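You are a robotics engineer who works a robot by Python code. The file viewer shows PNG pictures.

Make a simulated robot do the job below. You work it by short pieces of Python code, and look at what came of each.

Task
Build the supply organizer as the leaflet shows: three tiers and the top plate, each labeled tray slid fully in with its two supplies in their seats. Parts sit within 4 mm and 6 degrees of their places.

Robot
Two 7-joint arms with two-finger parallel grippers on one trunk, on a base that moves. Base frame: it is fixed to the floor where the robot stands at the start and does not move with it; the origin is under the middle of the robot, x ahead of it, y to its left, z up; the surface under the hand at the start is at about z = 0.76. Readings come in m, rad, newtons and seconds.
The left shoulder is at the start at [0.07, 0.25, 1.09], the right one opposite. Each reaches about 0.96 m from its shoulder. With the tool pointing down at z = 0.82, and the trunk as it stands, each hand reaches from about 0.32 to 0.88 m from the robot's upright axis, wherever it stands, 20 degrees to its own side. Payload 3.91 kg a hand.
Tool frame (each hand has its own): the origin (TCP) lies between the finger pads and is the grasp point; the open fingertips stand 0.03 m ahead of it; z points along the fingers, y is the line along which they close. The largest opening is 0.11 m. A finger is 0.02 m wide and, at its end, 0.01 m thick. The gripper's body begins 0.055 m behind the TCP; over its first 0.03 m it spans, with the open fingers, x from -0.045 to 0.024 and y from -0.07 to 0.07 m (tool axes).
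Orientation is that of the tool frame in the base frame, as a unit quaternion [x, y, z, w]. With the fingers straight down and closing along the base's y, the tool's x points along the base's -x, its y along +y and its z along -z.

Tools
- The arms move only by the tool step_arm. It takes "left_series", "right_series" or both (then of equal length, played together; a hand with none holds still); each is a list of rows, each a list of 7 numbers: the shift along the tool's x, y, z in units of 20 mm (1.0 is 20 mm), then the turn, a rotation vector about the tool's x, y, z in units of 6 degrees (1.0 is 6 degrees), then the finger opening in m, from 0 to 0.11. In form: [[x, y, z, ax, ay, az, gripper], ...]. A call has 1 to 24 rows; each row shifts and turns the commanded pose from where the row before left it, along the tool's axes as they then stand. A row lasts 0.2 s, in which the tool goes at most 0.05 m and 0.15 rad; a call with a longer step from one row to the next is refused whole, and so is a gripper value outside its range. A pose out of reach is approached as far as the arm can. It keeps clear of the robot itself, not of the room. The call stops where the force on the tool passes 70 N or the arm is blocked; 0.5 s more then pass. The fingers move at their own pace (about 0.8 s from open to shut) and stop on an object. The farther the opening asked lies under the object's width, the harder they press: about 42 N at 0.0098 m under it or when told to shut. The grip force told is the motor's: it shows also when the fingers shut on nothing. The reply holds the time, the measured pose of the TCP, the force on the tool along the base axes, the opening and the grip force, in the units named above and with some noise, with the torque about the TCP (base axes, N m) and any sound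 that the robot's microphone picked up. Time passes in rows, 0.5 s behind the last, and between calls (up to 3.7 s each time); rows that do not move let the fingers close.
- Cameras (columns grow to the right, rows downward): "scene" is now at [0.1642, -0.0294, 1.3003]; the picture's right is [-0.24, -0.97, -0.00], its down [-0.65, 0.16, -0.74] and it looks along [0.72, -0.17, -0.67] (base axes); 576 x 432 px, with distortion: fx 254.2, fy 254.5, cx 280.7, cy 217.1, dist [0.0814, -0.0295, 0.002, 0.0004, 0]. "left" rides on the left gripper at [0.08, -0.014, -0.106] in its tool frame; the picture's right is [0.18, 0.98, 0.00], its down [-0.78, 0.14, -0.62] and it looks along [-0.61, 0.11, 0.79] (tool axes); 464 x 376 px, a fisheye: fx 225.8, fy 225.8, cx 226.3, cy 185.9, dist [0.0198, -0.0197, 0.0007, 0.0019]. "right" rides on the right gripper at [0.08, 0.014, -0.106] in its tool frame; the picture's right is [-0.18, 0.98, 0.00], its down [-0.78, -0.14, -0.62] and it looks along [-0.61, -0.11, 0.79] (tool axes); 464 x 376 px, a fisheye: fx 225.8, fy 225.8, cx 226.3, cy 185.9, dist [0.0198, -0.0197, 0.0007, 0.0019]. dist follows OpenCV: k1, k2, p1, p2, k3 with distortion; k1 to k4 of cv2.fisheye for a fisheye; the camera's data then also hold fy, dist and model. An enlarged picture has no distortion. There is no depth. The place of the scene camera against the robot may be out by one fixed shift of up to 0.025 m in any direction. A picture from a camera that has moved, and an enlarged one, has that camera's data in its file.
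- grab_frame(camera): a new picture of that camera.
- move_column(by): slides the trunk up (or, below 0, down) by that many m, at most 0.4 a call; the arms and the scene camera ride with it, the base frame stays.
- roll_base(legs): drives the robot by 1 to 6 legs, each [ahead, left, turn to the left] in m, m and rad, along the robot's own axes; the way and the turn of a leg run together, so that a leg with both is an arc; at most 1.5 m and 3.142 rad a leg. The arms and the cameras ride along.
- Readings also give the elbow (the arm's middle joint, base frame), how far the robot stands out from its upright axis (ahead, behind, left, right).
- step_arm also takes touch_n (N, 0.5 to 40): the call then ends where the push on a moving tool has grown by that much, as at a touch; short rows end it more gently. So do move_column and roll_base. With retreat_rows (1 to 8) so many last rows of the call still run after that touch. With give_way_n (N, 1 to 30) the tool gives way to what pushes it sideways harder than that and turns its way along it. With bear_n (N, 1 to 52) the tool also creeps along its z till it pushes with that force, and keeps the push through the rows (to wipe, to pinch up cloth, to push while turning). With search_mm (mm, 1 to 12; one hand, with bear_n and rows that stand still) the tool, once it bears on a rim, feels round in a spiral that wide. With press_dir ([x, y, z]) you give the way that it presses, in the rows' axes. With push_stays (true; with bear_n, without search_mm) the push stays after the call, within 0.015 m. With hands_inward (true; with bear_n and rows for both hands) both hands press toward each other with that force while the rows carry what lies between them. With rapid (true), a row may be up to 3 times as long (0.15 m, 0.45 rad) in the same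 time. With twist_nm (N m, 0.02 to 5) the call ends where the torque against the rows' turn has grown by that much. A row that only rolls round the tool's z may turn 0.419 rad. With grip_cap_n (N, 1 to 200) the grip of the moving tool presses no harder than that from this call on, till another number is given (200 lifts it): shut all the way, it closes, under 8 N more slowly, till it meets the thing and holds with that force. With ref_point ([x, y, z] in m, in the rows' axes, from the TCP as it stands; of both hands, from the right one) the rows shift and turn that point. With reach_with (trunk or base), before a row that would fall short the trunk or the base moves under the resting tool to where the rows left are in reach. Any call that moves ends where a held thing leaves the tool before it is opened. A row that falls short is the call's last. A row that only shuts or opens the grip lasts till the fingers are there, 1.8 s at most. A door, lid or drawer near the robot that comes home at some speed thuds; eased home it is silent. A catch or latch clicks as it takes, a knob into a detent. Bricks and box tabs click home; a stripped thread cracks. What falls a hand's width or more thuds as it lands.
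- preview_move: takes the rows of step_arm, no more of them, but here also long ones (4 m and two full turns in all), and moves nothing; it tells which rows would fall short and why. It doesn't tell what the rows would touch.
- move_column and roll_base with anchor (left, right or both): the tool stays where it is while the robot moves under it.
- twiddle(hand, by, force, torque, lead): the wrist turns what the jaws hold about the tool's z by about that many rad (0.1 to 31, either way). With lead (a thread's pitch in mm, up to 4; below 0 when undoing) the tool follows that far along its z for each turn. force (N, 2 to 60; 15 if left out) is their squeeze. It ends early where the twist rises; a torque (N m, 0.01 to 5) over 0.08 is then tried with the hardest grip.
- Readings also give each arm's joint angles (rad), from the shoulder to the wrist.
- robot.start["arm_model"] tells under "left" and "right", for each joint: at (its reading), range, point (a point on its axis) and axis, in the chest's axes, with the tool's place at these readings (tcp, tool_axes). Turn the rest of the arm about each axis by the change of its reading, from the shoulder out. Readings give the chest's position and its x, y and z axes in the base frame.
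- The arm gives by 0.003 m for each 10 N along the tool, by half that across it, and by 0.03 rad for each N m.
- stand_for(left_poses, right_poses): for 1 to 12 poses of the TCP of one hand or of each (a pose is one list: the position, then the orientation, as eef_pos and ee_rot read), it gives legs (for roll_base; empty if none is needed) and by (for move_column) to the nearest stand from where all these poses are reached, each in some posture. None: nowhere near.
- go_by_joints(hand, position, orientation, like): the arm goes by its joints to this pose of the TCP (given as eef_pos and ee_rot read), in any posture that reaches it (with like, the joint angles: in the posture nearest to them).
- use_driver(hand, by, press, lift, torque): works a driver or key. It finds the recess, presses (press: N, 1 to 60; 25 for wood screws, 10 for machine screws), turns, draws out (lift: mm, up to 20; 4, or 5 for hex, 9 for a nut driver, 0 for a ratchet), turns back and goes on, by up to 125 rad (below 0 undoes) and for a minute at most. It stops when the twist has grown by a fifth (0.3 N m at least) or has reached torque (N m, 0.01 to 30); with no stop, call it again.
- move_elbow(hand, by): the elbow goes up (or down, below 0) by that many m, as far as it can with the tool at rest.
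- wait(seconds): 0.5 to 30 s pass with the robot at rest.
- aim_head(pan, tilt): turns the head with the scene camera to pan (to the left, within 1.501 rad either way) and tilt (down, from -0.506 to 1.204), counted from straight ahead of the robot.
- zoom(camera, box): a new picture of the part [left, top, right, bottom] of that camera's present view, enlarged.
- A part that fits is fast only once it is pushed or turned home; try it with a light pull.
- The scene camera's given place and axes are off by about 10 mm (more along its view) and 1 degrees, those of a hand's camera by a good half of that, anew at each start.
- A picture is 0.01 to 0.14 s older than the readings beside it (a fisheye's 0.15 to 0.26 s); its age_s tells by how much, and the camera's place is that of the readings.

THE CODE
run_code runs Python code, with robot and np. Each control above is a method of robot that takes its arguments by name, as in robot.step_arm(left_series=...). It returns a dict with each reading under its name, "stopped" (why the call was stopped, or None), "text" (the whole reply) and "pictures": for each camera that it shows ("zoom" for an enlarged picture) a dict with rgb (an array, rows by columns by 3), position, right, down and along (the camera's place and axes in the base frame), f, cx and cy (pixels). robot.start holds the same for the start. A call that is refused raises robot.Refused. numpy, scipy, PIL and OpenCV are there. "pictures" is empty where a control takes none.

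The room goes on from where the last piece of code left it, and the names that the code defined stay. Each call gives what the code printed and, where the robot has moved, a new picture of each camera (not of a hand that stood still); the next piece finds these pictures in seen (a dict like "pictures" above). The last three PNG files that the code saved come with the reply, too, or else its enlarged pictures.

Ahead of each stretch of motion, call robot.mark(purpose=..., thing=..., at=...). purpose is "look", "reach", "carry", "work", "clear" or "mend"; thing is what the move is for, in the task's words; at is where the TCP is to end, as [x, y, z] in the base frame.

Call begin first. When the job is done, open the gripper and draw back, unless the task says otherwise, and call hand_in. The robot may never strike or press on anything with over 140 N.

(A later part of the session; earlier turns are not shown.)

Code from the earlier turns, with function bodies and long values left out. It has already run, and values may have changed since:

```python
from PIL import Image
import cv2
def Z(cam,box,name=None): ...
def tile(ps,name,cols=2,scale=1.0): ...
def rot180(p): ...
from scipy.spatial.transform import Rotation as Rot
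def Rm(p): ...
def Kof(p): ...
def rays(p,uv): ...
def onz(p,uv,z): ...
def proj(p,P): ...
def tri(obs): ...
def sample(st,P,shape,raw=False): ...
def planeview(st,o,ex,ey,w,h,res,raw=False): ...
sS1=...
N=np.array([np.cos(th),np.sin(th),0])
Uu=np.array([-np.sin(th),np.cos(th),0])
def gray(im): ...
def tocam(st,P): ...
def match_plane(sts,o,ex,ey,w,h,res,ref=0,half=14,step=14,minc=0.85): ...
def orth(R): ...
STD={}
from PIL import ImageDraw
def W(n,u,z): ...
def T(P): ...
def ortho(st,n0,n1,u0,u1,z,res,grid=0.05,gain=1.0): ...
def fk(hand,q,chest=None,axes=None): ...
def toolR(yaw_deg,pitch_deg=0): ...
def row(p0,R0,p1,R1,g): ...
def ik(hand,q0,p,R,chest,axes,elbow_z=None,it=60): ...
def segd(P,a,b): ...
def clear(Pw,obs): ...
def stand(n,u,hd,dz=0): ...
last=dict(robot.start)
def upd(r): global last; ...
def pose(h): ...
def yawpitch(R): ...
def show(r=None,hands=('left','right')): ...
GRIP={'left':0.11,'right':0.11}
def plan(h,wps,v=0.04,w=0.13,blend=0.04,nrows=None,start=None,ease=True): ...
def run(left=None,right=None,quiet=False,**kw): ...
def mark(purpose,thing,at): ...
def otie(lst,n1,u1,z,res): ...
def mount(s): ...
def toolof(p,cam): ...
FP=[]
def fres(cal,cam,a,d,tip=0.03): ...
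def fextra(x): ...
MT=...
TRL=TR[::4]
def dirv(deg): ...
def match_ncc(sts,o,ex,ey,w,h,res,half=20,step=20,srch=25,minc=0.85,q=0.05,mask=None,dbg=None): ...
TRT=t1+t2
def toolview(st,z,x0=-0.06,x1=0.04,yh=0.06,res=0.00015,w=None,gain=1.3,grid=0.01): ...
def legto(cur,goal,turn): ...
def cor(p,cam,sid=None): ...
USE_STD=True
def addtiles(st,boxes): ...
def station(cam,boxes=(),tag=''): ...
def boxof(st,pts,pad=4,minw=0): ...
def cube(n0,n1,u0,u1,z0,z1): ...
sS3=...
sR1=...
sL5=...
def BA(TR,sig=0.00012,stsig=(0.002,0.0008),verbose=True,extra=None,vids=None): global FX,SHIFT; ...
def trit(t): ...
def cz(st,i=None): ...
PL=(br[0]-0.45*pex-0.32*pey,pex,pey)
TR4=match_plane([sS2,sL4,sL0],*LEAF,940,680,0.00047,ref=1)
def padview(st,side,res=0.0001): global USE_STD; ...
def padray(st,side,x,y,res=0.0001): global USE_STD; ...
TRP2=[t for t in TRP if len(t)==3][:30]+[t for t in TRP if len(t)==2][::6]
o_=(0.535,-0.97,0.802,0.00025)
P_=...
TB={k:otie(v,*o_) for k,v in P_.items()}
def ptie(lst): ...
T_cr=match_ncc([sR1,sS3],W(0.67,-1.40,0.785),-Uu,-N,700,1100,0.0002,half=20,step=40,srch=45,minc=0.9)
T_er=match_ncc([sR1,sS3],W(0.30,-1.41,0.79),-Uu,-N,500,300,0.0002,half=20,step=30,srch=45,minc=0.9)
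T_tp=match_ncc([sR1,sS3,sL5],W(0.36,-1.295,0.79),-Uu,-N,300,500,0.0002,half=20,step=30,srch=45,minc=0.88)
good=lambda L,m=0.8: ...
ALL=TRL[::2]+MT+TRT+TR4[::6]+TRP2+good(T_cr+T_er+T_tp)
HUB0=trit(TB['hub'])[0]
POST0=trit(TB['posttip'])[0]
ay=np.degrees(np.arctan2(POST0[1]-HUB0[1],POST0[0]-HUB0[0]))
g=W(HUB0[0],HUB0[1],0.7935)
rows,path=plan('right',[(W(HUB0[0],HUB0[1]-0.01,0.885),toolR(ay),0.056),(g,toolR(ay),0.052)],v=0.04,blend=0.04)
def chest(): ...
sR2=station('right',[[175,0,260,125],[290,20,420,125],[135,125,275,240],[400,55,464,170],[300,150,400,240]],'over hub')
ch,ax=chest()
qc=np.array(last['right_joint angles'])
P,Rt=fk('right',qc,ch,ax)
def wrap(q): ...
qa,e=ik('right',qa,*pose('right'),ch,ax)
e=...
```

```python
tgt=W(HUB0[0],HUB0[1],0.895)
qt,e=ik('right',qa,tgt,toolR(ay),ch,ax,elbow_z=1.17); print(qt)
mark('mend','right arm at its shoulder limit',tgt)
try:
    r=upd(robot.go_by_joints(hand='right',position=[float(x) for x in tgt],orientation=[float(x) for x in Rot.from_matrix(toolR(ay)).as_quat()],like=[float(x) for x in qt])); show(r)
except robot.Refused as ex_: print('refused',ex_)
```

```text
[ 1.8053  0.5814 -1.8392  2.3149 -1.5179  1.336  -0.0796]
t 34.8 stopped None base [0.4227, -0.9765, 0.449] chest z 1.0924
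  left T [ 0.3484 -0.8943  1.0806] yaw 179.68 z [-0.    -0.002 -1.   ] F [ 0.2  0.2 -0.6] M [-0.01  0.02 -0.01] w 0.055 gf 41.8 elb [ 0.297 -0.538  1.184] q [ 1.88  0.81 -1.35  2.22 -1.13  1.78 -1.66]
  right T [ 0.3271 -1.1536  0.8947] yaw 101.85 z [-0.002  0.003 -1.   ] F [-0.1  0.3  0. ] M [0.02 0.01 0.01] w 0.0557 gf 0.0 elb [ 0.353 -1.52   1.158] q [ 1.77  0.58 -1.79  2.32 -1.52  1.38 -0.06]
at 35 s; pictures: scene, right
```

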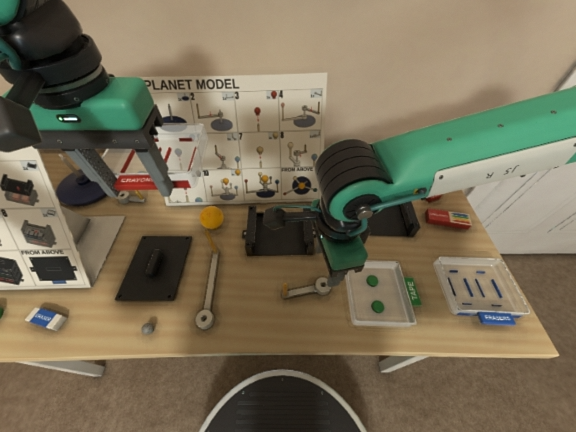

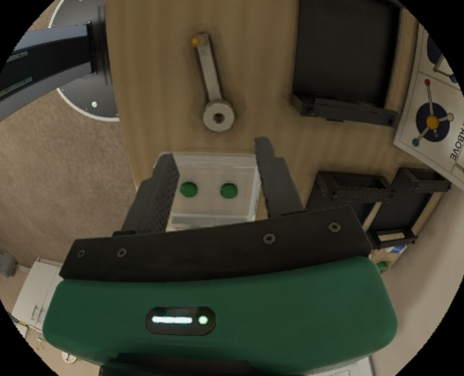

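```python
sR3=station('right',[[175,15,260,140],[285,40,410,135],[135,130,275,240],[395,70,464,180],[300,155,400,240],[400,0,464,90]],'over hub 2'); sR3['w']=0.056
sS4=station('scene',[[160,120,250,210],[240,120,330,210],[230,70,330,135],[235,195,325,262],[270,262,345,312],[340,255,430,330],[430,250,535,330],[415,195,480,240],[105,228,200,308],[0,290,80,345],[0,150,100,290]],'work1')
TRP3=match_plane([sS3,sS4,sR2,sR3,sL5,sR1],*PL,980,720,0.00047,ref=0)
print(len(TRP3))
TRP3s=[t for t in TRP3 if sR3['id'] in t][:25]+[t for t in TRP3 if sR3['id'] not in t][::8]
T_er2=match_ncc([sR1,sS3,sS4],W(0.30,-1.41,0.7875),-Uu,-N,500,300,0.0002,half=20,step=30,srch=45,minc=0.9)
T_tp2=match_ncc([sR1,sS3,sS4,sL5],W(0.36,-1.295,0.7875),-Uu,-N,300,500,0.0002,half=20,step=30,srch=45,minc=0.88)
T_e1=match_ncc([sL5,sS4],W(0.30,-0.56,0.775),-Uu,-N,500,300,0.0002,half=20,step=30,srch=45,minc=0.88)
print(len(T_er2),len(T_tp2),len(T_e1))
ALL=TRL[::2]+MT+TRT[::2]+TR4[::8]+TRP3s+good(T_cr)[::2]+T_er2+T_tp2+T_e1
X=BA(ALL,vids=9)
for k in('BLlip','BRo','FLo','posttip','hub'): print(k,trit(TB[k]))
def toolview(st,z,x0=-0.06,x1=0.04,yh=0.06,res=0.00015,w=None,gain=1.3,grid=0.01):
    global USE_STD
    USE_STD=False
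    p,R=toolof(st['base'],st['cam']); Wd=int(2*yh/res); H=int((x1-x0)/res)
    im=planeview(st,p+R@np.array([x0,yh,z]),-R[:,1],R[:,0],Wd,H,res); im=(255*(im/255.)**(1/gain)).astype(np.uint8); USE_STD=True
    I=Image.fromarray(im); d=ImageDraw.Draw(I); px=lambda x,y:((yh-y)/res,(x-x0)/res)
    for x in np.arange(np.ceil(x0/grid-1e-6)*grid,x1,grid):
        d.text((2,px(x,0)[1]-5),'%.0f'%(x*1e3),fill=(0,255,255))
        for y in np.arange(np.ceil(-yh/grid-1e-6)*grid,yh,grid):
            a,b=px(x,y); d.line([a-2,b,a+2,b],fill=(0,255,255)); d.line([a,b-2,a,b+2],fill=(0,255,255))
    for y in np.arange(np.ceil(-yh/grid-1e-6)*grid,yh,grid): d.text((px(0,y)[0]-6,H-12),'%.0f'%(y*1e3),fill=(0,255,255))
    a,b=px(0,0); d.line([a-8,b,a+8,b],fill=(255,255,0)); d.line([a,b-8,a,b+8],fill=(255,255,0))
    if w:
        for s_ in(-1,1): d.polygon([px(-0.01,s_*w/2),px(0.01,s_*w/2),px(0.01,s_*(w/2+0.01)),px(-0.01,s_*(w/2+0.01))],outline=(255,255,0))
    return np.array(I)
def truetool(st):
    """tool pose of a hand station, with the fitted per-stop correction"""
    p,R=toolof(st['base'],st['cam']); e=STD.get(st['id'],np.zeros(6)); c=np.asarray(st['base']['position']); Q=Rot.from_rotvec(e[:3]).as_matrix()
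    return c+e[3:]+Q@(p-c),Q@R
for st in (sR1,sR2,sR3,sL5):
    a=toolof(st['base'],st['cam']); b=truetool(st); rd=st['read']; h=st['cam']
    print(st['id'],'read',T(np.array(rd[h+'_eef_pos'])),'cam',T(a[0]),'fit',T(b[0]),'z read',T(Rot.from_quat(rd[h+'_ee_rot']).as_matrix()[:,2])[:2],'cam',T(a[1][:,2])[:2],'fit',T(b[1][:,2])[:2])
tile([toolview(sR3,0.120,-0.06,0.11,0.06,0.00025,0.052),padview(sR3,-1),padview(sR3,1)],'a.png',cols=3)
```

```text
station 14 sift 448 ncc 192
station 12 sift 93 ncc 23
station 13 sift 115 ncc 33
station 11 sift 137 ncc 35
station 10 sift 349 ncc 223
247
10 9 8
scene rot deg [ 0.19 -1.1   0.47] +- [0.06 0.06 0.06] mm [11.8 -6.9 -8.6] +- [0.7 1.8 1.6]
left rot deg [ 0.55  0.62 -0.4 ] +- [0.09 0.08 0.07] mm [  2.   -2.7 -13.8] +- [0.3 0.3 0.8]
right rot deg [ 0.07 -0.23  0.67] +- [0.08 0.09 0.08] mm [ 8.7  1.1 -3.5] +- [0.3 0.3 0.8]
shift [16.4  1.1  7. ] [1.  0.9 2.4] finger [9.8464 2.0408] [0.1094 0.2548]
 st 9 scene work0 n 83 med mrad 0.05 dpose [-0.9 -1.2 -0.9  0.4 -1.4  0.4]
 st 10 right work0 n 78 med mrad 0.04 dpose [ 1.4  1.8 -2.3 -1.   1.5 -0.2]
 st 11 left work0 n 31 med mrad 0.06 dpose [ 0.1  0.8  0.7 -0.8  1.3  0.6]
 st 12 right over hub n 17 med mrad 0.07 dpose [ 0.1  0.6  0.3  0.3  0.4 -0.9]
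 st 13 right over hub 2 n 25 med mrad 0.05 dpose [ 0.3  1.2  3.8 -0.8  1.4 -0.5]
 st 14 scene work1 n 67 med mrad 0.04 dpose [-1.1 -0.8 -0.9  0.4 -0.4 -0. ]
BLlip (array([ 0.525 , -1.0038,  0.8027]), [0.46, 0.19, 0.35])
BRo (array([ 0.5252, -1.1402,  0.8029]), [0.21, 0.09, 0.14])
FLo (array([ 0.4054, -0.984 ,  0.8018]), [0.37, 0.14, 0.33])
posttip (array([ 0.3092, -1.0734,  0.8268]), [0.51, 0.34, 0.78])
hub (array([ 0.3262, -1.1547,  0.7792]), [0.68, 0.21, 0.5])
10 read [ 0.3396 -1.485   1.1128] cam [ 0.3394 -1.4868  1.1146] fit [ 0.339  -1.485   1.1143] z read [-0.0024 -0.0015] cam [-0.0009 -0.0006] fit [-0.0019  0.0015]
12 read [ 0.3255 -1.1761  0.8877] cam [ 0.3266 -1.1764  0.8885] fit [ 0.327  -1.1761  0.8875] z read [-0.0028  0.0003] cam [-0.0035  0.0003] fit [-0.004   0.0006]
13 read [ 0.3271 -1.1536  0.8947] cam [ 0.3262 -1.1548  0.8956] fit [ 0.3263 -1.1532  0.8951] z read [-0.0025  0.0032] cam [-0.0016  0.0011] fit [-0.0025  0.0019]
11 read [ 0.3484 -0.895   1.0803] cam [ 0.3483 -0.8928  1.0798] fit [ 0.348  -0.8912  1.0804] z read [-0.0005 -0.0019] cam [ 0.0002 -0.0017] fit [-0.0005 -0.0012]
at 35 s; pictures: a.png
```

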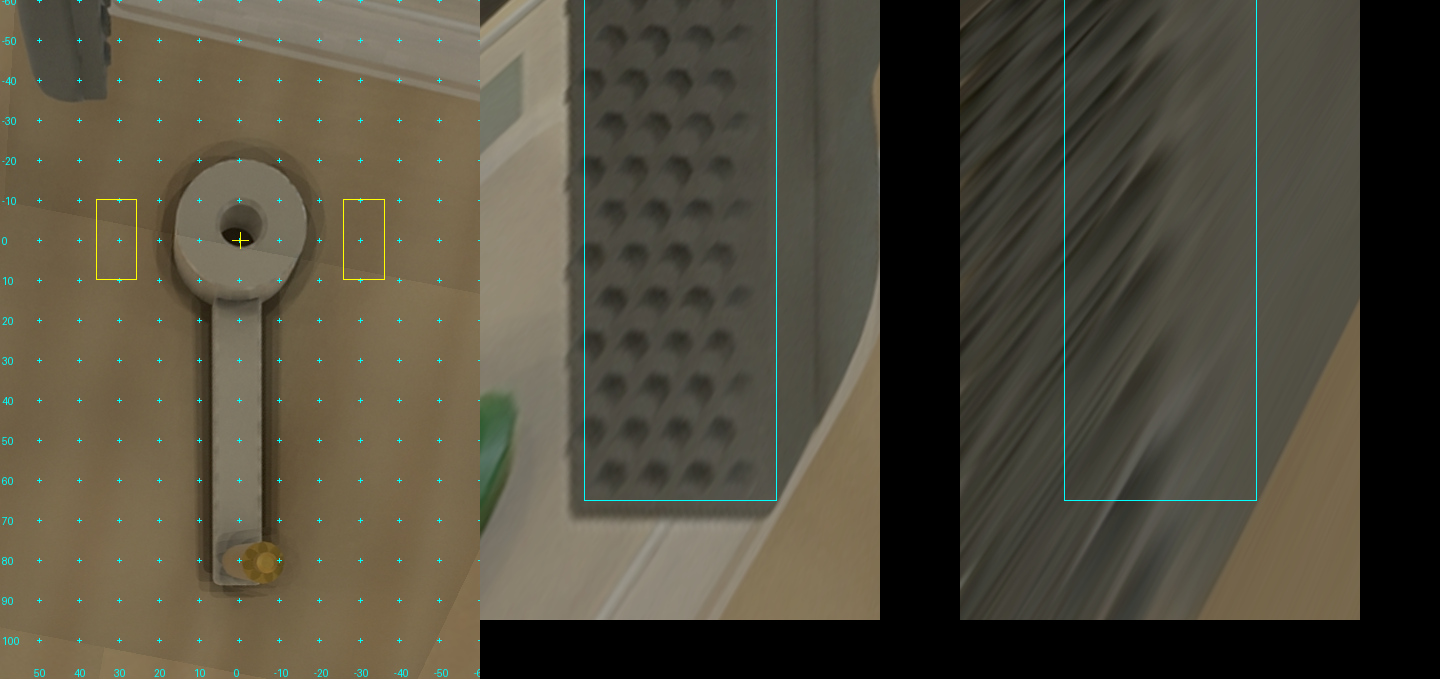

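```python
for sx,(x,y) in zip((-1,1),[(90,518),(295,518)]): FP.append(('right',padray(sR3,-1,x,y),-1,sx,0.056))
fdprior=lambda x,X:np.array([(x[22]-0.001)/0.0002])
X=BA(ALL,extra=fdprior,vids=99)
for k in('BLlip','BRo','FLo','posttip','hub'): print(k,trit(TB[k]))
_run=run
def run(left=None,right=None,check=True,**kw):
    if check:
        a={}
        m=max(len(left or []),len(right or []))
        for h,s_ in(('left',left),('right',right)):
            if s_ is not None: a[h+'_series']=[[float(x) for x in r_] for r_ in s_+[[0]*6+[s_[-1][6]]]*(m-len(s_))]
        t=robot.preview_move(**a)['text']
        if 'every row is in reach' not in t: raise RuntimeError(t)
    return _run(left=left,right=right,**kw)
HUB0=trit(TB['hub'])[0]; POST0=trit(TB['posttip'])[0]
GRIP['right']=0.056
g=W(HUB0[0],HUB0[1],0.796)
rows,_=plan('right',[(g,toolR(ay),0.048)],v=0.03)
mark('reach','planet model arm that blocks the tray',g)
r=run(right=rows+[[0]*6+[0.024]])
```

```text
scene rot deg [ 0.16 -1.11  0.44] +- [0.06 0.06 0.06] mm [11.7 -6.4 -8.4] +- [0.7 1.8 1.6]
left rot deg [ 0.59  0.64 -0.41] +- [0.09 0.08 0.07] mm [  1.9  -2.8 -11.8] +- [0.3 0.3 0.6]
right rot deg [ 0.1  -0.22  0.61] +- [0.08 0.09 0.08] mm [ 8.5  1.  -1.8] +- [0.3 0.3 0.6]
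shift [17.3  0.9  5.9] [0.9 0.9 2.4] finger [9.7738 1.3483] [0.0969 0.1531]
BLlip (array([ 0.5252, -1.004 ,  0.8011]), [0.46, 0.18, 0.34])
BRo (array([ 0.5254, -1.1404,  0.8013]), [0.22, 0.09, 0.15])
FLo (array([ 0.4056, -0.9843,  0.8003]), [0.37, 0.13, 0.29])
posttip (array([ 0.3095, -1.0737,  0.8253]), [0.49, 0.3, 0.71])
hub (array([ 0.3264, -1.155 ,  0.7778]), [0.67, 0.23, 0.47])
t 36.7 stopped None base [0.4227, -0.9765, 0.449] chest z 1.0974
  right T [ 0.3275 -1.1568  0.7971] yaw 101.59 z [-0.002 -0.004 -1.   ] F [-0.8  0.3  0. ] M [ 0.04  0.01 -0.01] w 0.0308 gf 29.6 elb [ 0.365 -1.507  1.095] q [ 1.59  0.55 -1.94  2.27 -1.8   1.29 -0.03]
  > right joints allow a turn about the tool's z of: [3.142, -2.967]
at 37 s; pictures: scene, right
```

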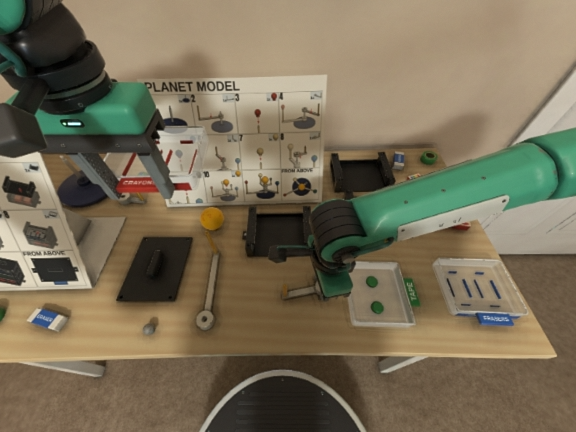

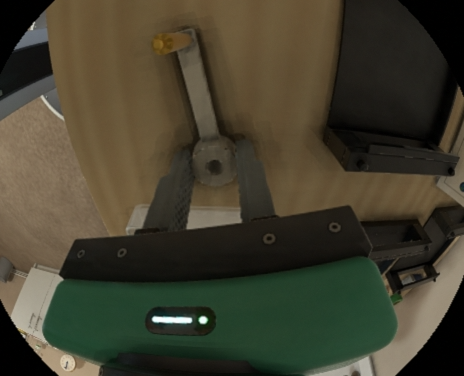

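```python
def blendpose(a,b,k):
    return a[0]+k*(b[0]-a[0]),a[1]@Rot.from_rotvec(k*Rot.from_matrix(a[1].T@b[1]).as_rotvec()).as_matrix()
readpose=lambda h:(np.array(last[h+'_eef_pos']),Rot.from_quat(last[h+'_ee_rot']).as_matrix())
CMD={'right':blendpose((W(0.327,-1.156,0.7963),toolR(ay)),readpose('right'),0.4),'left':blendpose(readpose('left'),toolof(sL5['base'],'left'),0.5)}
def pose(h): return CMD[h]
def adv(ps,rows):
    p,R=ps
    for r_ in rows: p=p+R@np.array(r_[:3])*0.02; R=R@Rot.from_rotvec(np.array(r_[3:6])*np.radians(6)).as_matrix()
    return p,R
_run2=run
def run(left=None,right=None,k=0.25,**kw):
    r=_run2(left=left,right=right,**kw)
    for h,s_ in(('left',left),('right',right)):
        if s_ is None: continue
        c=adv(CMD[h],s_); rd=readpose(h); d=T(rd[0]-c[0])*1e3; a=T(Rot.from_matrix(rd[1]@c[1].T).as_rotvec())*1e3
        print('  read-cmd mm',d.round(1),'mrad',a.round(1))
        CMD[h]=rd if (r['stopped'] or np.linalg.norm(d)>4) else blendpose(c,rd,k)
    return r
p,R=pose('right')
d=W(-0.031,0.003,0); Rn=Rot.from_euler('z',10,degrees=True).as_matrix()@R
rows,_=plan('right',[(p+[0,0,0.008],None,None),(p+d+[0,0,0.008],Rn,None),(p+d+[0,0,0.0003],Rn,None)],v=0.012,w=0.07,blend=0.005)
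print(len(rows))
mark('carry','planet model arm that blocks the tray',p+d)
r=run(right=rows)
tile([ortho(st,0.45,0.68,-1.55,-1.39,0.7795,0.00025,0.01,1.2) for st in (sS3,sR1)],'a.png')
```

```text
6
t 38.3 stopped None base [0.4227, -0.9765, 0.449] chest z 1.0975
  right T [ 0.2962 -1.1519  0.7968] yaw 111.60 z [-0.    -0.006 -1.   ] F [-0.2 -0.   1.4] M [-0.01 -0.    0.  ] w 0.0308 gf 26.0 elb [ 0.368 -1.498  1.096] q [ 1.58  0.52 -1.96  2.34 -1.83  1.3  -0.1 ]
  > right joints allow a turn about the tool's z of: [3.142, -2.967]
  read-cmd mm [ 0.   1.4 -0.1] mrad [-3.9 -0.3 -1.5]
at 38 s; pictures: scene, right, a.png
```

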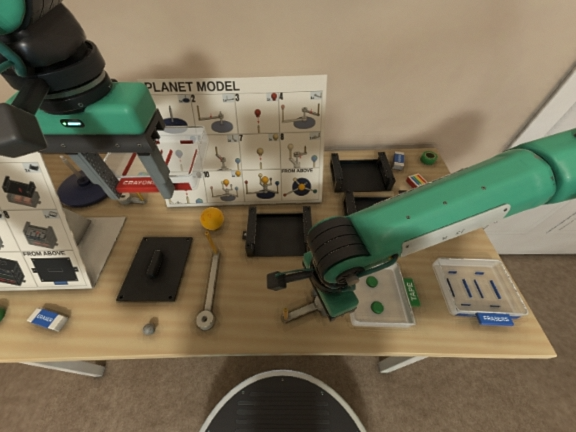

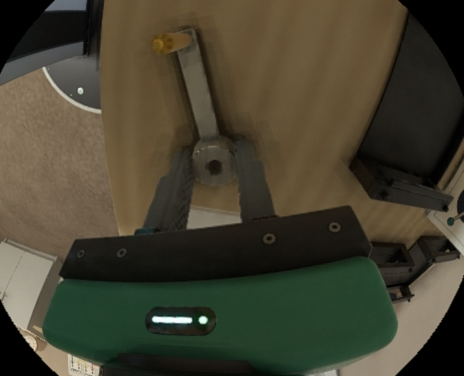

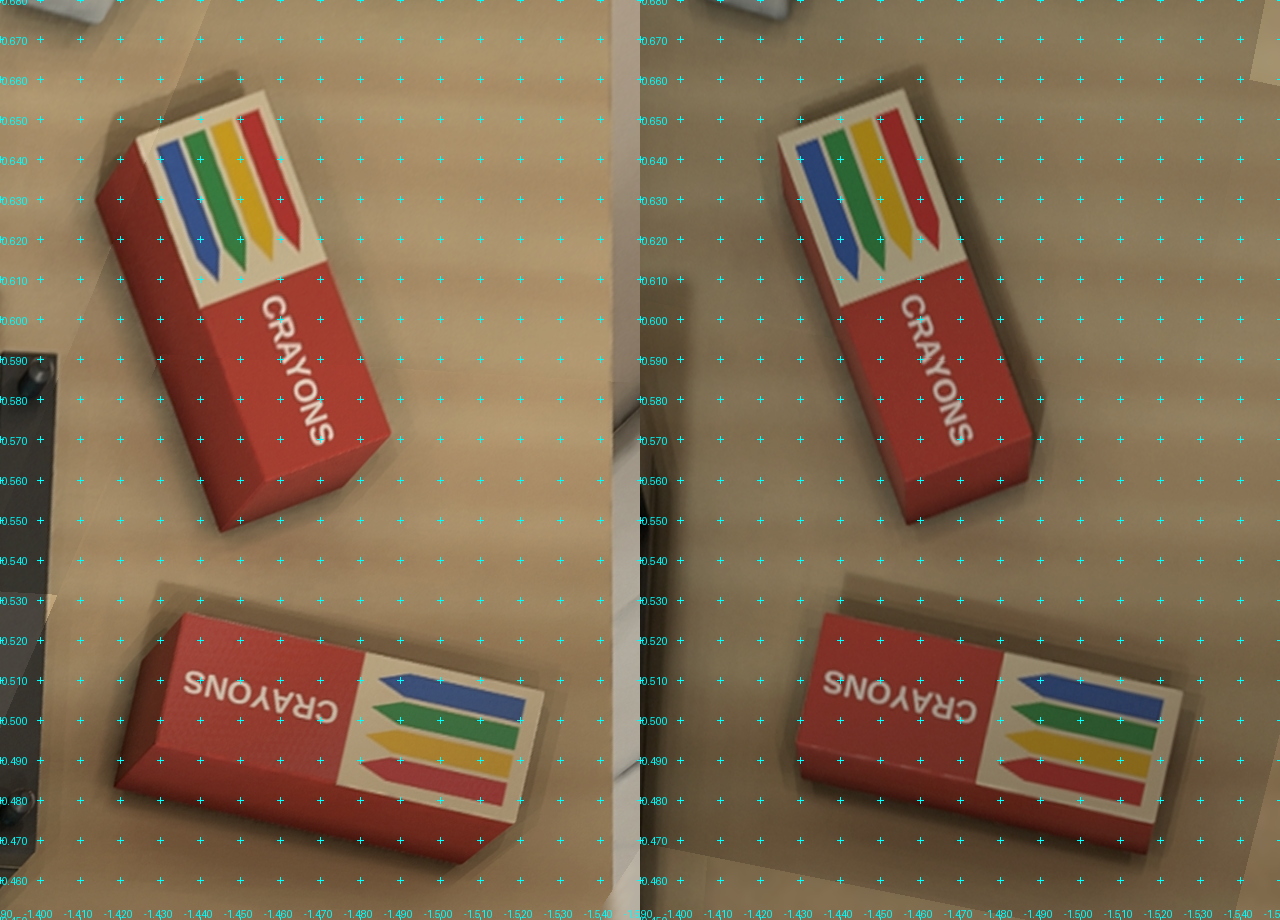

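```python
BOXB=(0.6087,-1.4559,20.3); BOXA=(0.5006,-1.4776,77.7)
p,R=pose('right')
tgt=W(BOXB[0],BOXB[1],0.90)
rows,path=plan('right',[(p+[0,0,0.085],None,0.05),(W(0.45,-1.32,0.92),toolR(62),0.05),(tgt,toolR(BOXB[2]),0.052)],v=0.045,w=0.14,blend=0.04)
for r_ in rows: r_[6]=0.05
print(len(rows))
mark('clear','planet model arm',tgt)
r=run(right=[[0]*6+[0.05]]+rows)
```

```text
15
t 42.6 stopped None base [0.4227, -0.9765, 0.449] chest z 1.0955
  right T [ 0.6082 -1.4565  0.8997] yaw 20.57 z [ 0.     0.004 -1.   ] F [ 0.  -0.1 -0.2] M [0.03 0.02 0.01] w 0.0496 gf 0.1 elb [ 0.274 -1.618  1.138] q [ 1.75  0.91 -1.86  1.44 -1.44  1.44  0.15]
  > right joints allow a turn about the tool's z of: [2.793, -3.142]
  read-cmd mm [-0.5 -0.6 -0.3] mrad [ 4.  -0.2  4.8]
at 43 s; pictures: scene, right
```

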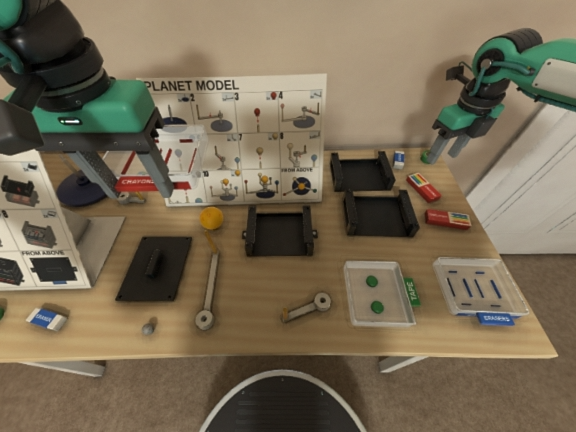

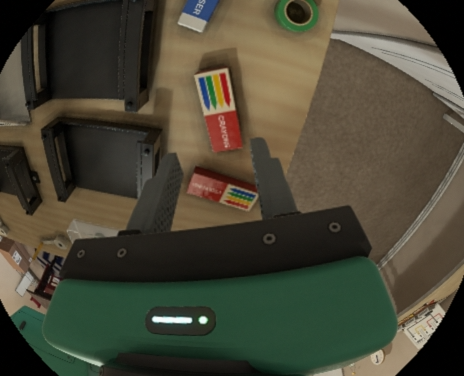

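```python
sS5=station('scene',[[185,195,245,245],[270,280,345,335],[235,195,325,262],[160,120,250,210],[240,120,330,210],[400,145,480,235]],'work2')
sR4=station('right',[[170,55,270,160],[175,155,270,220],[165,0,250,50],[265,0,330,45],[15,0,160,125],[35,105,170,210],[0,135,55,225]],'over box B'); sR4['w']=0.05
sL6=station('left',[[78,20,150,80],[180,120,240,180],[88,92,184,166]],'work2'); sL6['w']=0.055
tile([ortho(st,0.24,0.58,-1.2,-0.84,0.78,0.0007,0.05,1.3) for st in (sS3,sS4,sS5,sL6)],'a.png')
tile([sS5['tiles'][0],sS3['tiles'][9]],'b.png')
```

```text
at 43 s; pictures: a.png, b.png
```

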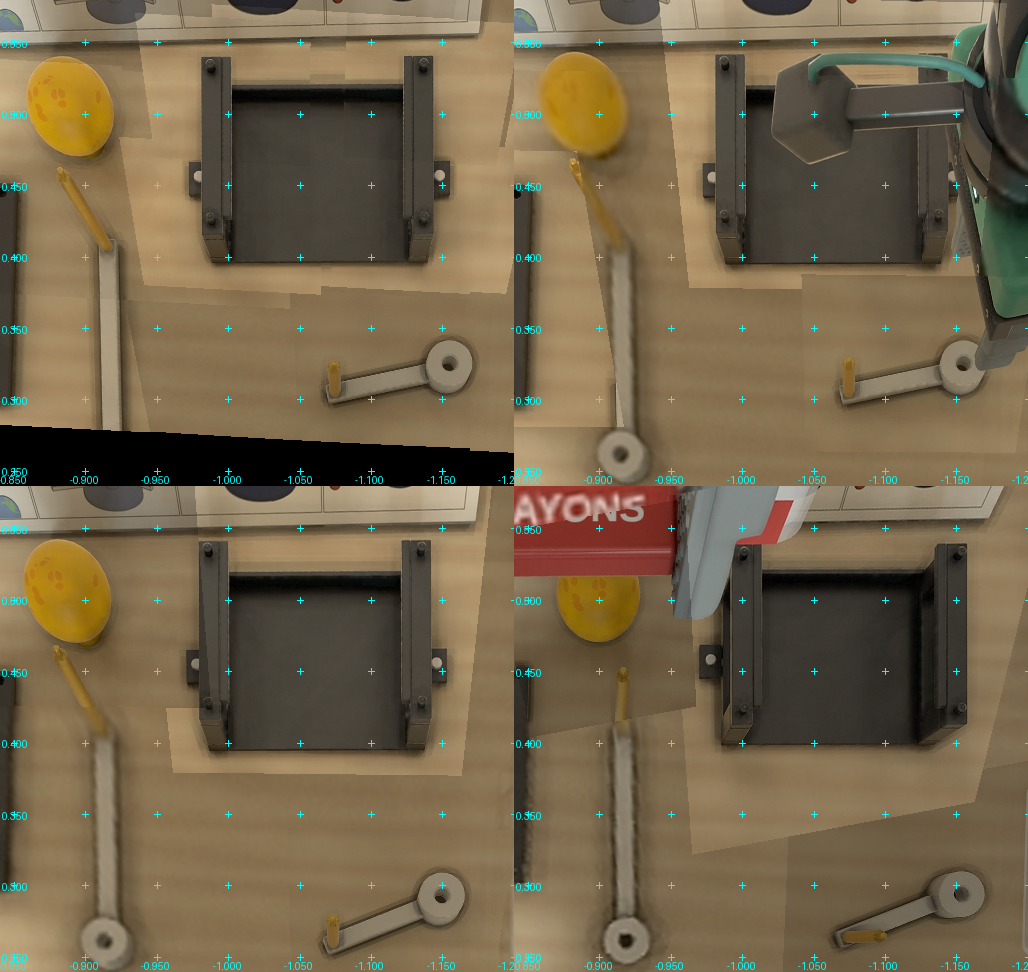

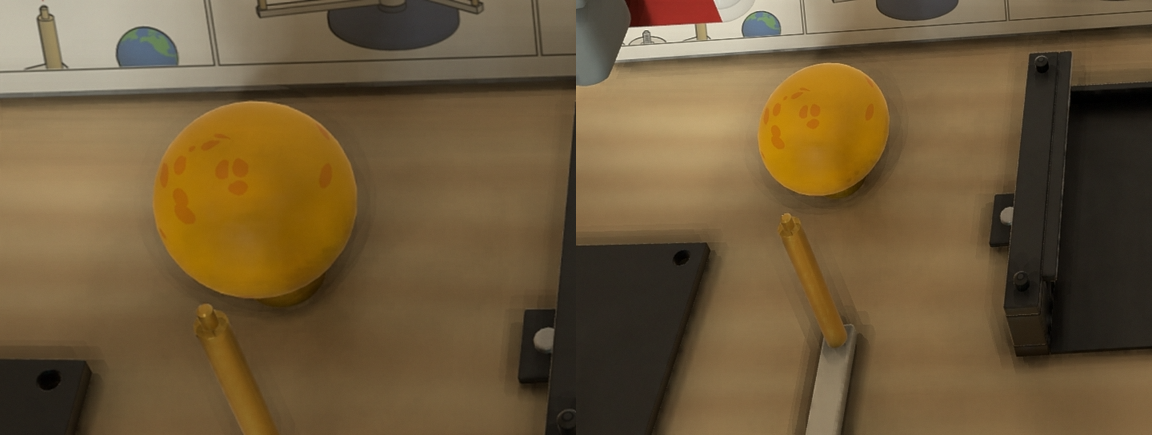

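```python
PL_=match_plane([sS3,sS5],*PL,980,720,0.00047,ref=0)
T_cr2=match_ncc([sR4,sR1,sS3,sS5],W(0.67,-1.40,0.7795),-Uu,-N,700,1100,0.0002,half=20,step=40,srch=45,minc=0.9)
print(len(T_cr2))
ALL=TRL[::2]+MT+TRT[::2]+TR4[::8]+TRP3s+T_er2+T_tp2+T_e1+PL_[::10]+T_cr2
X=BA(ALL,extra=fdprior,vids=9)
for k in TB: print(k,trit(TB[k]))
print('post now',trit(ptie([(sS5,1,(130,277))]) | otie([(sL6,(368,451))],0.58,-0.84,0.78,0.0007)) if False else '')
tile([ortho(st,0.24,0.39,-1.36,-1.19,0.7905,0.00022,0.01,1.2) for st in (sR2,sR1,sS4,sL5)],'a.png')
Image.fromarray(np.vstack([sS1['tiles'][-2]['rgb']])).save('b.png')
```

```text
station 15 sift 407 ncc 156
17
scene rot deg [ 0.16 -1.07  0.49] +- [0.05 0.06 0.05] mm [11.8 -6.1 -8.3] +- [0.7 1.6 1.5]
left rot deg [ 0.59  0.62 -0.37] +- [0.08 0.08 0.07] mm [  1.9  -2.8 -12. ] +- [0.3 0.3 0.6]
right rot deg [ 0.09 -0.22  0.66] +- [0.07 0.08 0.07] mm [ 8.5  1.  -1.9] +- [0.3 0.2 0.5]
shift [17.3  0.9  6.5] [0.9 0.9 2.1] finger [9.7869 1.4086] [0.0964 0.1479]
 st 9 scene work0 n 102 med mrad 0.05 dpose [-0.8 -0.9 -0.8  0.3 -1.5  0.5]
 st 10 right work0 n 83 med mrad 0.06 dpose [ 0.9  2.4 -3.1 -1.2  0.9 -0. ]
 st 11 left work0 n 31 med mrad 0.05 dpose [-0.1  1.1  0.3 -0.9  0.9  0.8]
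 st 12 right over hub n 17 med mrad 0.07 dpose [ 0.2  0.9  0.5  0.6  0.7 -1.3]
 st 13 right over hub 2 n 25 med mrad 0.05 dpose [ 0.4  1.5  4.  -0.5  1.7 -0.8]
 st 14 scene work1 n 67 med mrad 0.04 dpose [-0.9 -0.6 -1.   0.4 -0.4 -0.1]
 st 15 scene work2 n 31 med mrad 0.05 dpose [-0.9 -0.9 -0.9  0.2 -0.4 -0. ]
 st 16 right over box B n 17 med mrad 0.04 dpose [-0.   0.4 -0.4 -0.3  1.4  0.2]
BLo (array([ 0.5257, -0.9845,  0.8005]), [0.01, 0.01])
BLlip (array([ 0.5255, -1.0042,  0.8007]), [0.47, 0.19, 0.34])
BRlip (array([ 0.5259, -1.1214,  0.8006]), [0.25, 0.1, 0.18])
BRo (array([ 0.5256, -1.1407,  0.8009]), [0.22, 0.1, 0.15])
FLo (array([ 0.4058, -0.9843,  0.8   ]), [0.38, 0.14, 0.31])
FRo (array([ 0.4063, -1.1414,  0.7995]), [0.0, 0.0])
FLi (array([ 0.407 , -0.9986,  0.7976]), [0.3, 0.3])
pFL (array([ 0.4148, -0.9915,  0.8066]), [0.17, 0.16, 0.06])
pFR (array([ 0.4146, -1.1342,  0.807 ]), [0.25, 0.18, 0.08])
pBL (array([ 0.5175, -0.9912,  0.8062]), [0.33, 0.21, 0.19])
pBR (array([ 0.5172, -1.1339,  0.807 ]), [0.48, 0.26, 0.28])
screwL (array([ 0.4656, -0.9763,  0.7657]), [0.12, 0.12])
floorFL (array([ 0.4054, -0.9993,  0.7627]), [0.52, 0.52])
floorFR (array([ 0.4061, -1.1274,  0.7615]), [0.15, 0.15])
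posttip (array([ 0.3095, -1.0737,  0.825 ]), [0.5, 0.33, 0.74])
hub (array([ 0.3263, -1.1551,  0.7774]), [0.67, 0.22, 0.48])
post now
at 43 s; pictures: a.png, b.png
```

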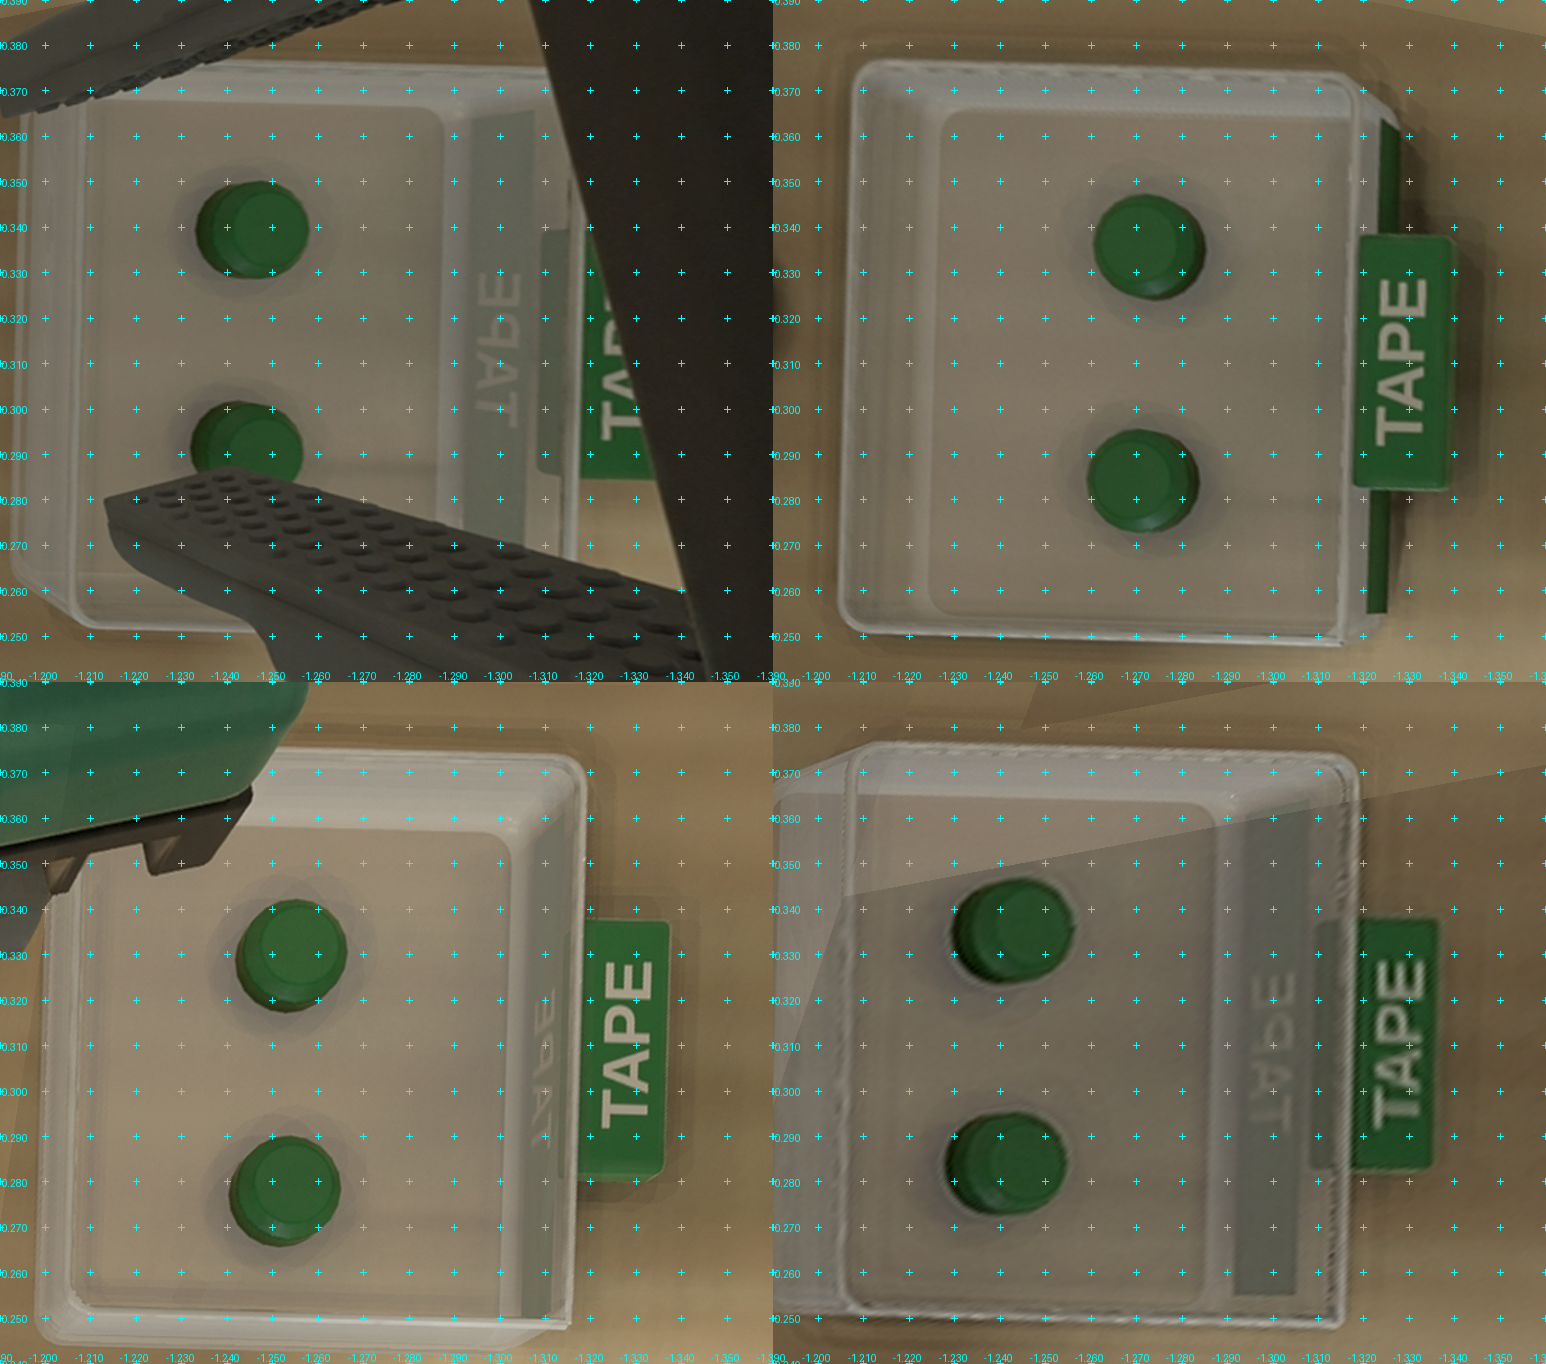

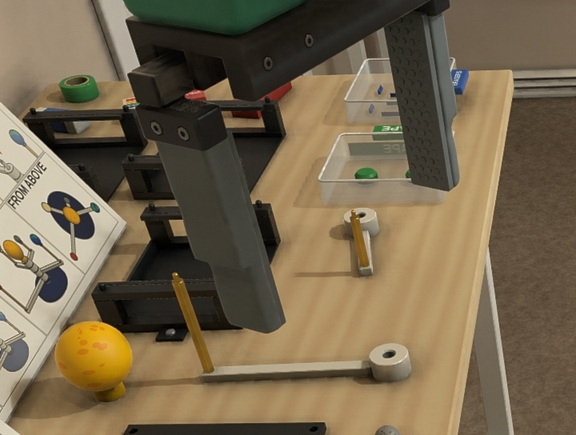

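```python
TIER=np.array([0.466,-1.0627]); TOP1=0.8005; TBL=0.7605
tgt=W(0.2785,TIER[1],0.92)
rows,path=plan('left',[(W(0.29,-1.04,0.98),toolR(179.4),None),(tgt,toolR(179.4),None)],v=0.04,blend=0.05)
extra_,_=plan('left',[(W(0.2785,TIER[1],0.8075),None,None),(W(0.40,TIER[1],0.8075),None,None)],start=path[-1])
print(len(rows),robot.preview_move(left_series=[[float(x) for x in r_] for r_ in rows+extra_])['text'])
mark('carry','crayons tray',W(0.395,TIER[1],0.8075))
r=run(left=rows)
```

```text
8 every row is in reach
t 44.6 stopped None base [0.4227, -0.9765, 0.449] chest z 1.0971
  left T [ 0.2783 -1.0658  0.917 ] yaw 179.82 z [-0.001  0.002 -1.   ] F [-0.1 -0.  -1. ] M [0.01 0.06 0.03] w 0.055 gf 41.5 elb [ 0.409 -0.72   1.136] q [ 1.68  0.29 -1.61  2.28 -1.51  1.5  -1.15]
  > left joints allow a turn about the tool's z of: [1.745, -4.189]
  read-cmd mm [-0.2 -3.1 -3. ] mrad [2.4 1.5 7.2]
at 45 s; pictures: scene, left
```

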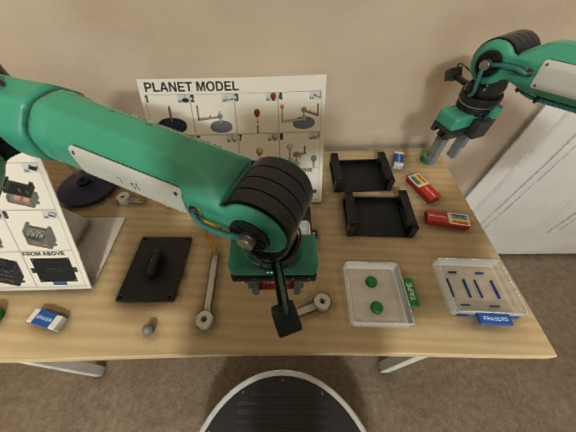

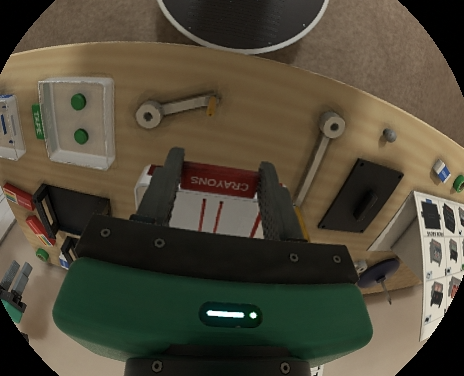

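```python
sL7=station('left',[[160,150,280,245],[170,140,270,210],[25,70,125,175],[130,80,230,135],[310,150,410,245],[310,100,400,160],[425,150,464,200],[125,155,175,225]],'hover tray'); sL7['w']=0.055
print('cam',T(toolof(sL7['base'],'left')[0]),yawpitch(toolof(sL7['base'],'left')[1]))
im=ortho(sL7,0.24,0.54,-1.36,-0.70,0.8005,0.0005,0.02,1.5)
Image.fromarray(im).save('a.png')
a=ortho(sL7,0.37,0.53,-1.16,-0.965,0.8005,0.00025,0.01,1.0)
b=cv2.cvtColor(cv2.createCLAHE(6.0,(4,4)).apply(cv2.cvtColor(a,cv2.COLOR_RGB2GRAY)),cv2.COLOR_GRAY2RGB)
tile([a,b],'b.png')
```

```text
cam [ 0.2787 -1.0642  0.9181] (np.float64(179.78328032826104), array([ 0.0006,  0.0005, -1.    ]))
at 45 s; pictures: a.png, b.png
```

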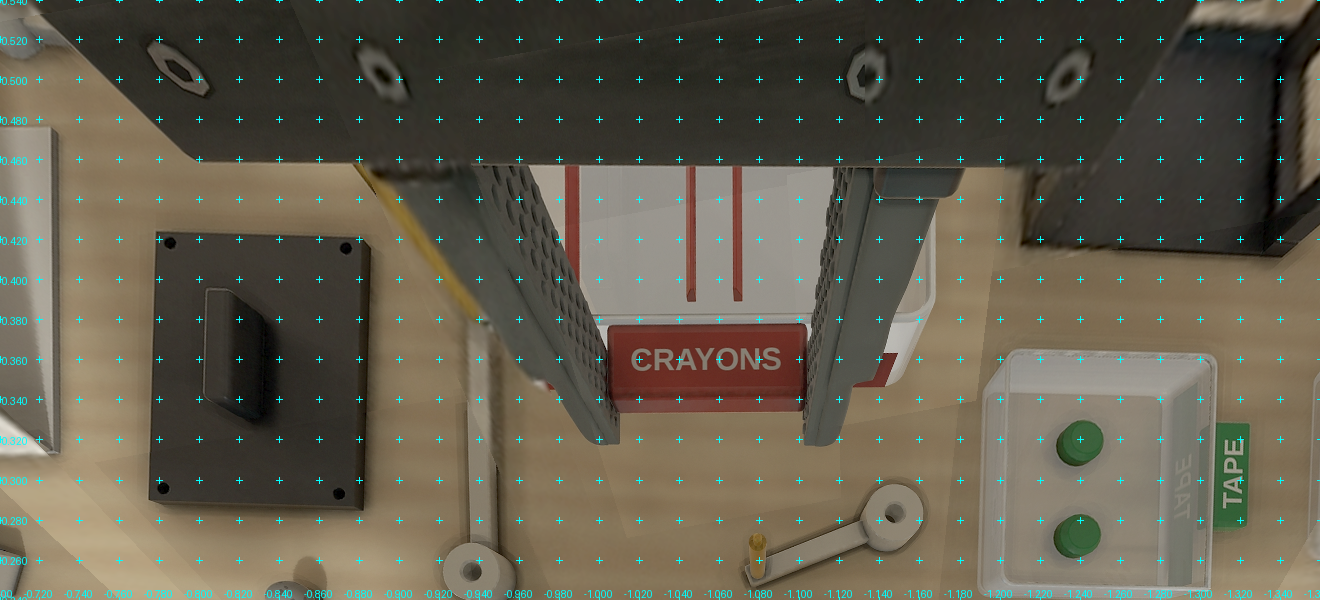

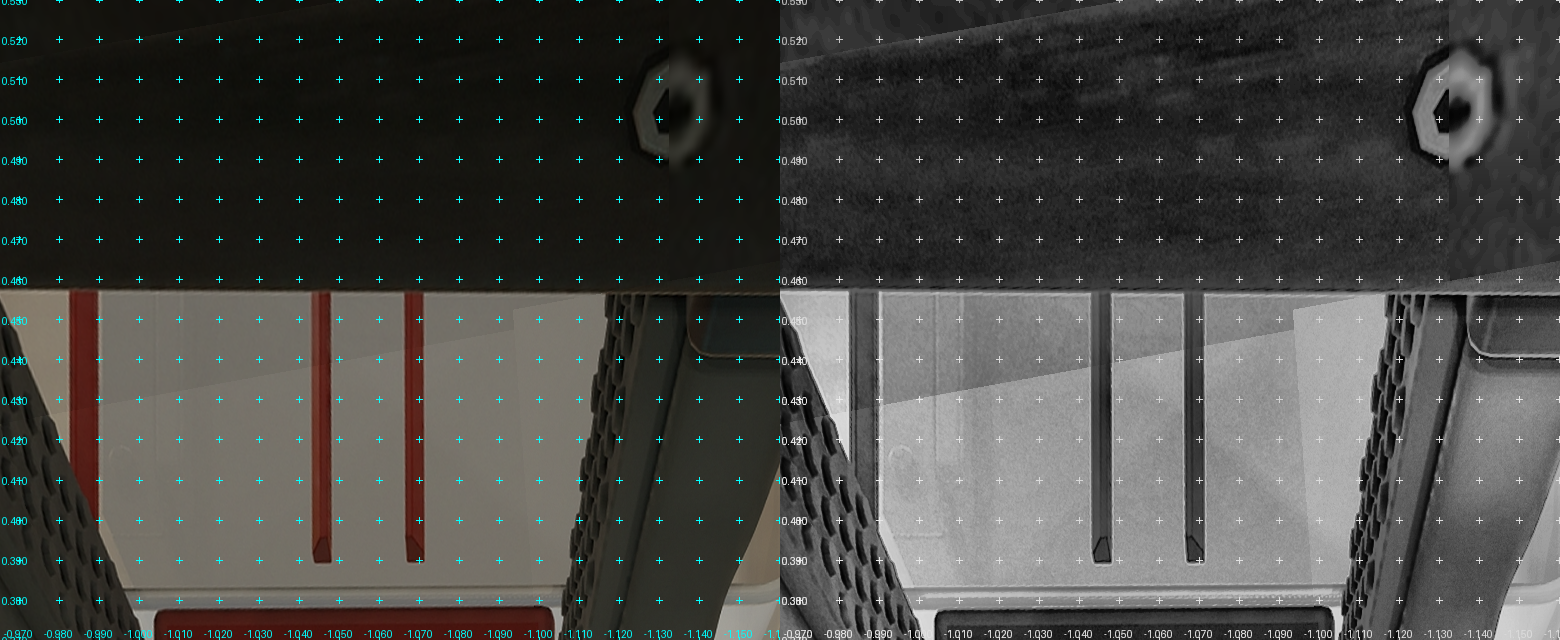

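```python
T_tp3=match_ncc([sL7,sR1,sS3,sS4,sL5],W(0.36,-1.295,0.7905),-Uu,-N,300,500,0.0002,half=20,step=30,srch=45,minc=0.85)
T_pl=match_ncc([sL7,sL5,sS3,sS4],W(0.48,-0.70,0.766),-Uu,-N,700,800,0.00025,half=14,step=20,srch=20,minc=0.8,q=0.01,dbg='c.png')
print(len(T_tp3),len(T_pl))
for t in T_pl: print(list(t),trit(t))
tile([toolview(sL7,0.0145,-0.06,0.02,0.07,0.00018,0.055),toolview(sL7,0.038,-0.09,-0.01,0.07,0.00018,None)],'a.png')
```

```text
12 20
[18, 11, 9, 14] (array([ 0.4614, -0.7284,  0.7627]), [1.42, 0.77, 0.55, 0.47])
[18, 9] (array([ 0.3021, -0.8441,  0.7572]), [1.29, 1.29])
[18, 9, 14] (array([ 0.4206, -0.7693,  0.7719]), [0.64, 0.6, 0.25])
[18, 9] (array([ 0.4547, -0.8512,  0.7604]), [0.66, 0.66])
[18, 9, 14] (array([ 0.4212, -0.7786,  0.7705]), [0.85, 0.68, 0.27])
[18, 9, 14] (array([ 0.3615, -0.7768,  0.7696]), [0.4, 0.49, 0.21])
[18, 9, 14] (array([ 0.363 , -0.7662,  0.7708]), [0.49, 0.42, 0.19])
[18, 9, 14] (array([ 0.4153, -0.7682,  0.7719]), [0.82, 0.88, 0.3])
[18, 9] (array([ 0.359 , -0.7699,  0.7708]), [0.36, 0.36])
[18, 9] (array([ 0.396 , -0.7681,  0.7722]), [1.01, 1.01])
[18, 9, 14] (array([ 0.3928, -0.7668,  0.7709]), [1.65, 0.5, 2.09])
[18, 9] (array([ 0.3552, -0.8507,  0.7624]), [2.96, 2.96])
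[18, 11, 9, 14] (array([ 0.4589, -0.8398,  0.7667]), [3.06, 0.79, 1.33, 0.97])
[18, 9, 14] (array([ 0.3878, -0.7666,  0.771 ]), [2.28, 0.73, 2.96])
[18, 9, 14] (array([ 0.3749, -0.7659,  0.7703]), [0.26, 1.57, 1.79])
[18, 11, 9] (array([ 0.4616, -0.8084,  0.7633]), [1.13, 1.54, 1.87])
[18, 9] (array([ 0.3107, -0.8449,  0.7551]), [0.87, 0.87])
[18, 9] (array([ 0.4015, -0.7685,  0.7726]), [1.33, 1.33])
[18, 9, 14] (array([ 0.4612, -0.8236,  0.7663]), [2.57, 2.49, 1.1])
[18, 14] (array([ 0.4106, -0.7671,  0.7706]), [0.49, 0.49])
at 45 s; pictures: a.png
```

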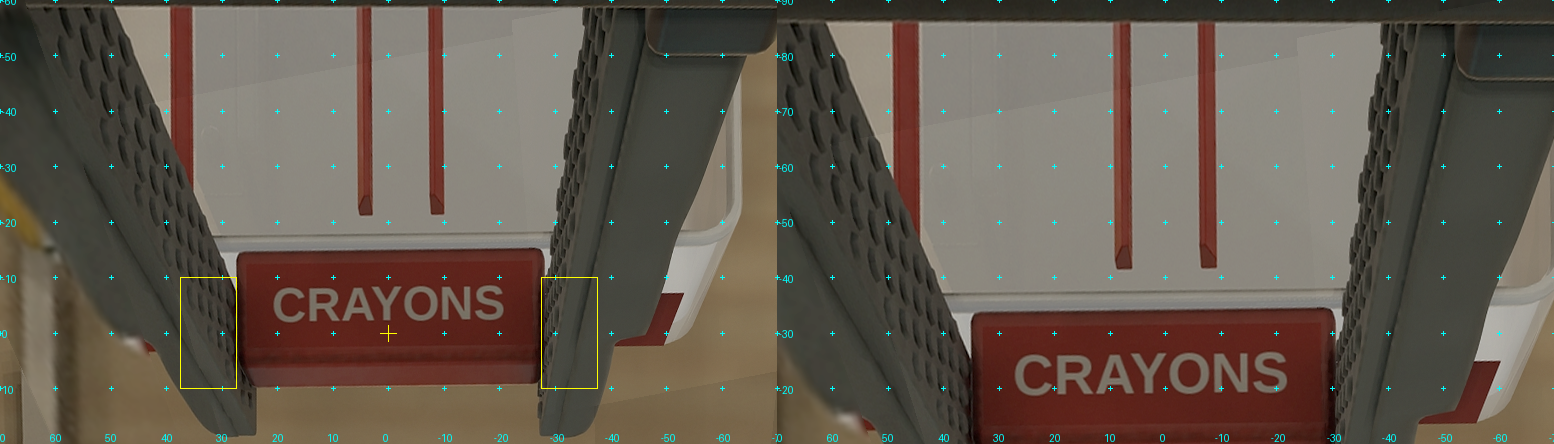

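```python
CMD['left']=(W(0.2786,-1.0640,0.918),toolR(179.78))
tgt=W(0.2775,-1.0623,0.8135)
rows,path=plan('left',[(tgt,toolR(179.43),None)],v=0.025)
r=run(left=rows)
```

```text
t 46.5 stopped None base [0.4227, -0.9765, 0.449] chest z 1.089
  left T [ 0.2773 -1.0626  0.8147] yaw 179.21 z [-0.001  0.002 -1.   ] F [-0.5  1.1  0. ] M [-0.03  0.04  0.  ] w 0.055 gf 41.9 elb [ 0.408 -0.721  1.065] q [ 1.52  0.28 -1.79  2.26 -1.76  1.42 -1.15]
  > left joints allow a turn about the tool's z of: [1.745, -4.363]
  read-cmd mm [-0.2 -0.3  1.2] mrad [ 2.4  1.5 -3.9]
at 47 s; pictures: scene, left
```

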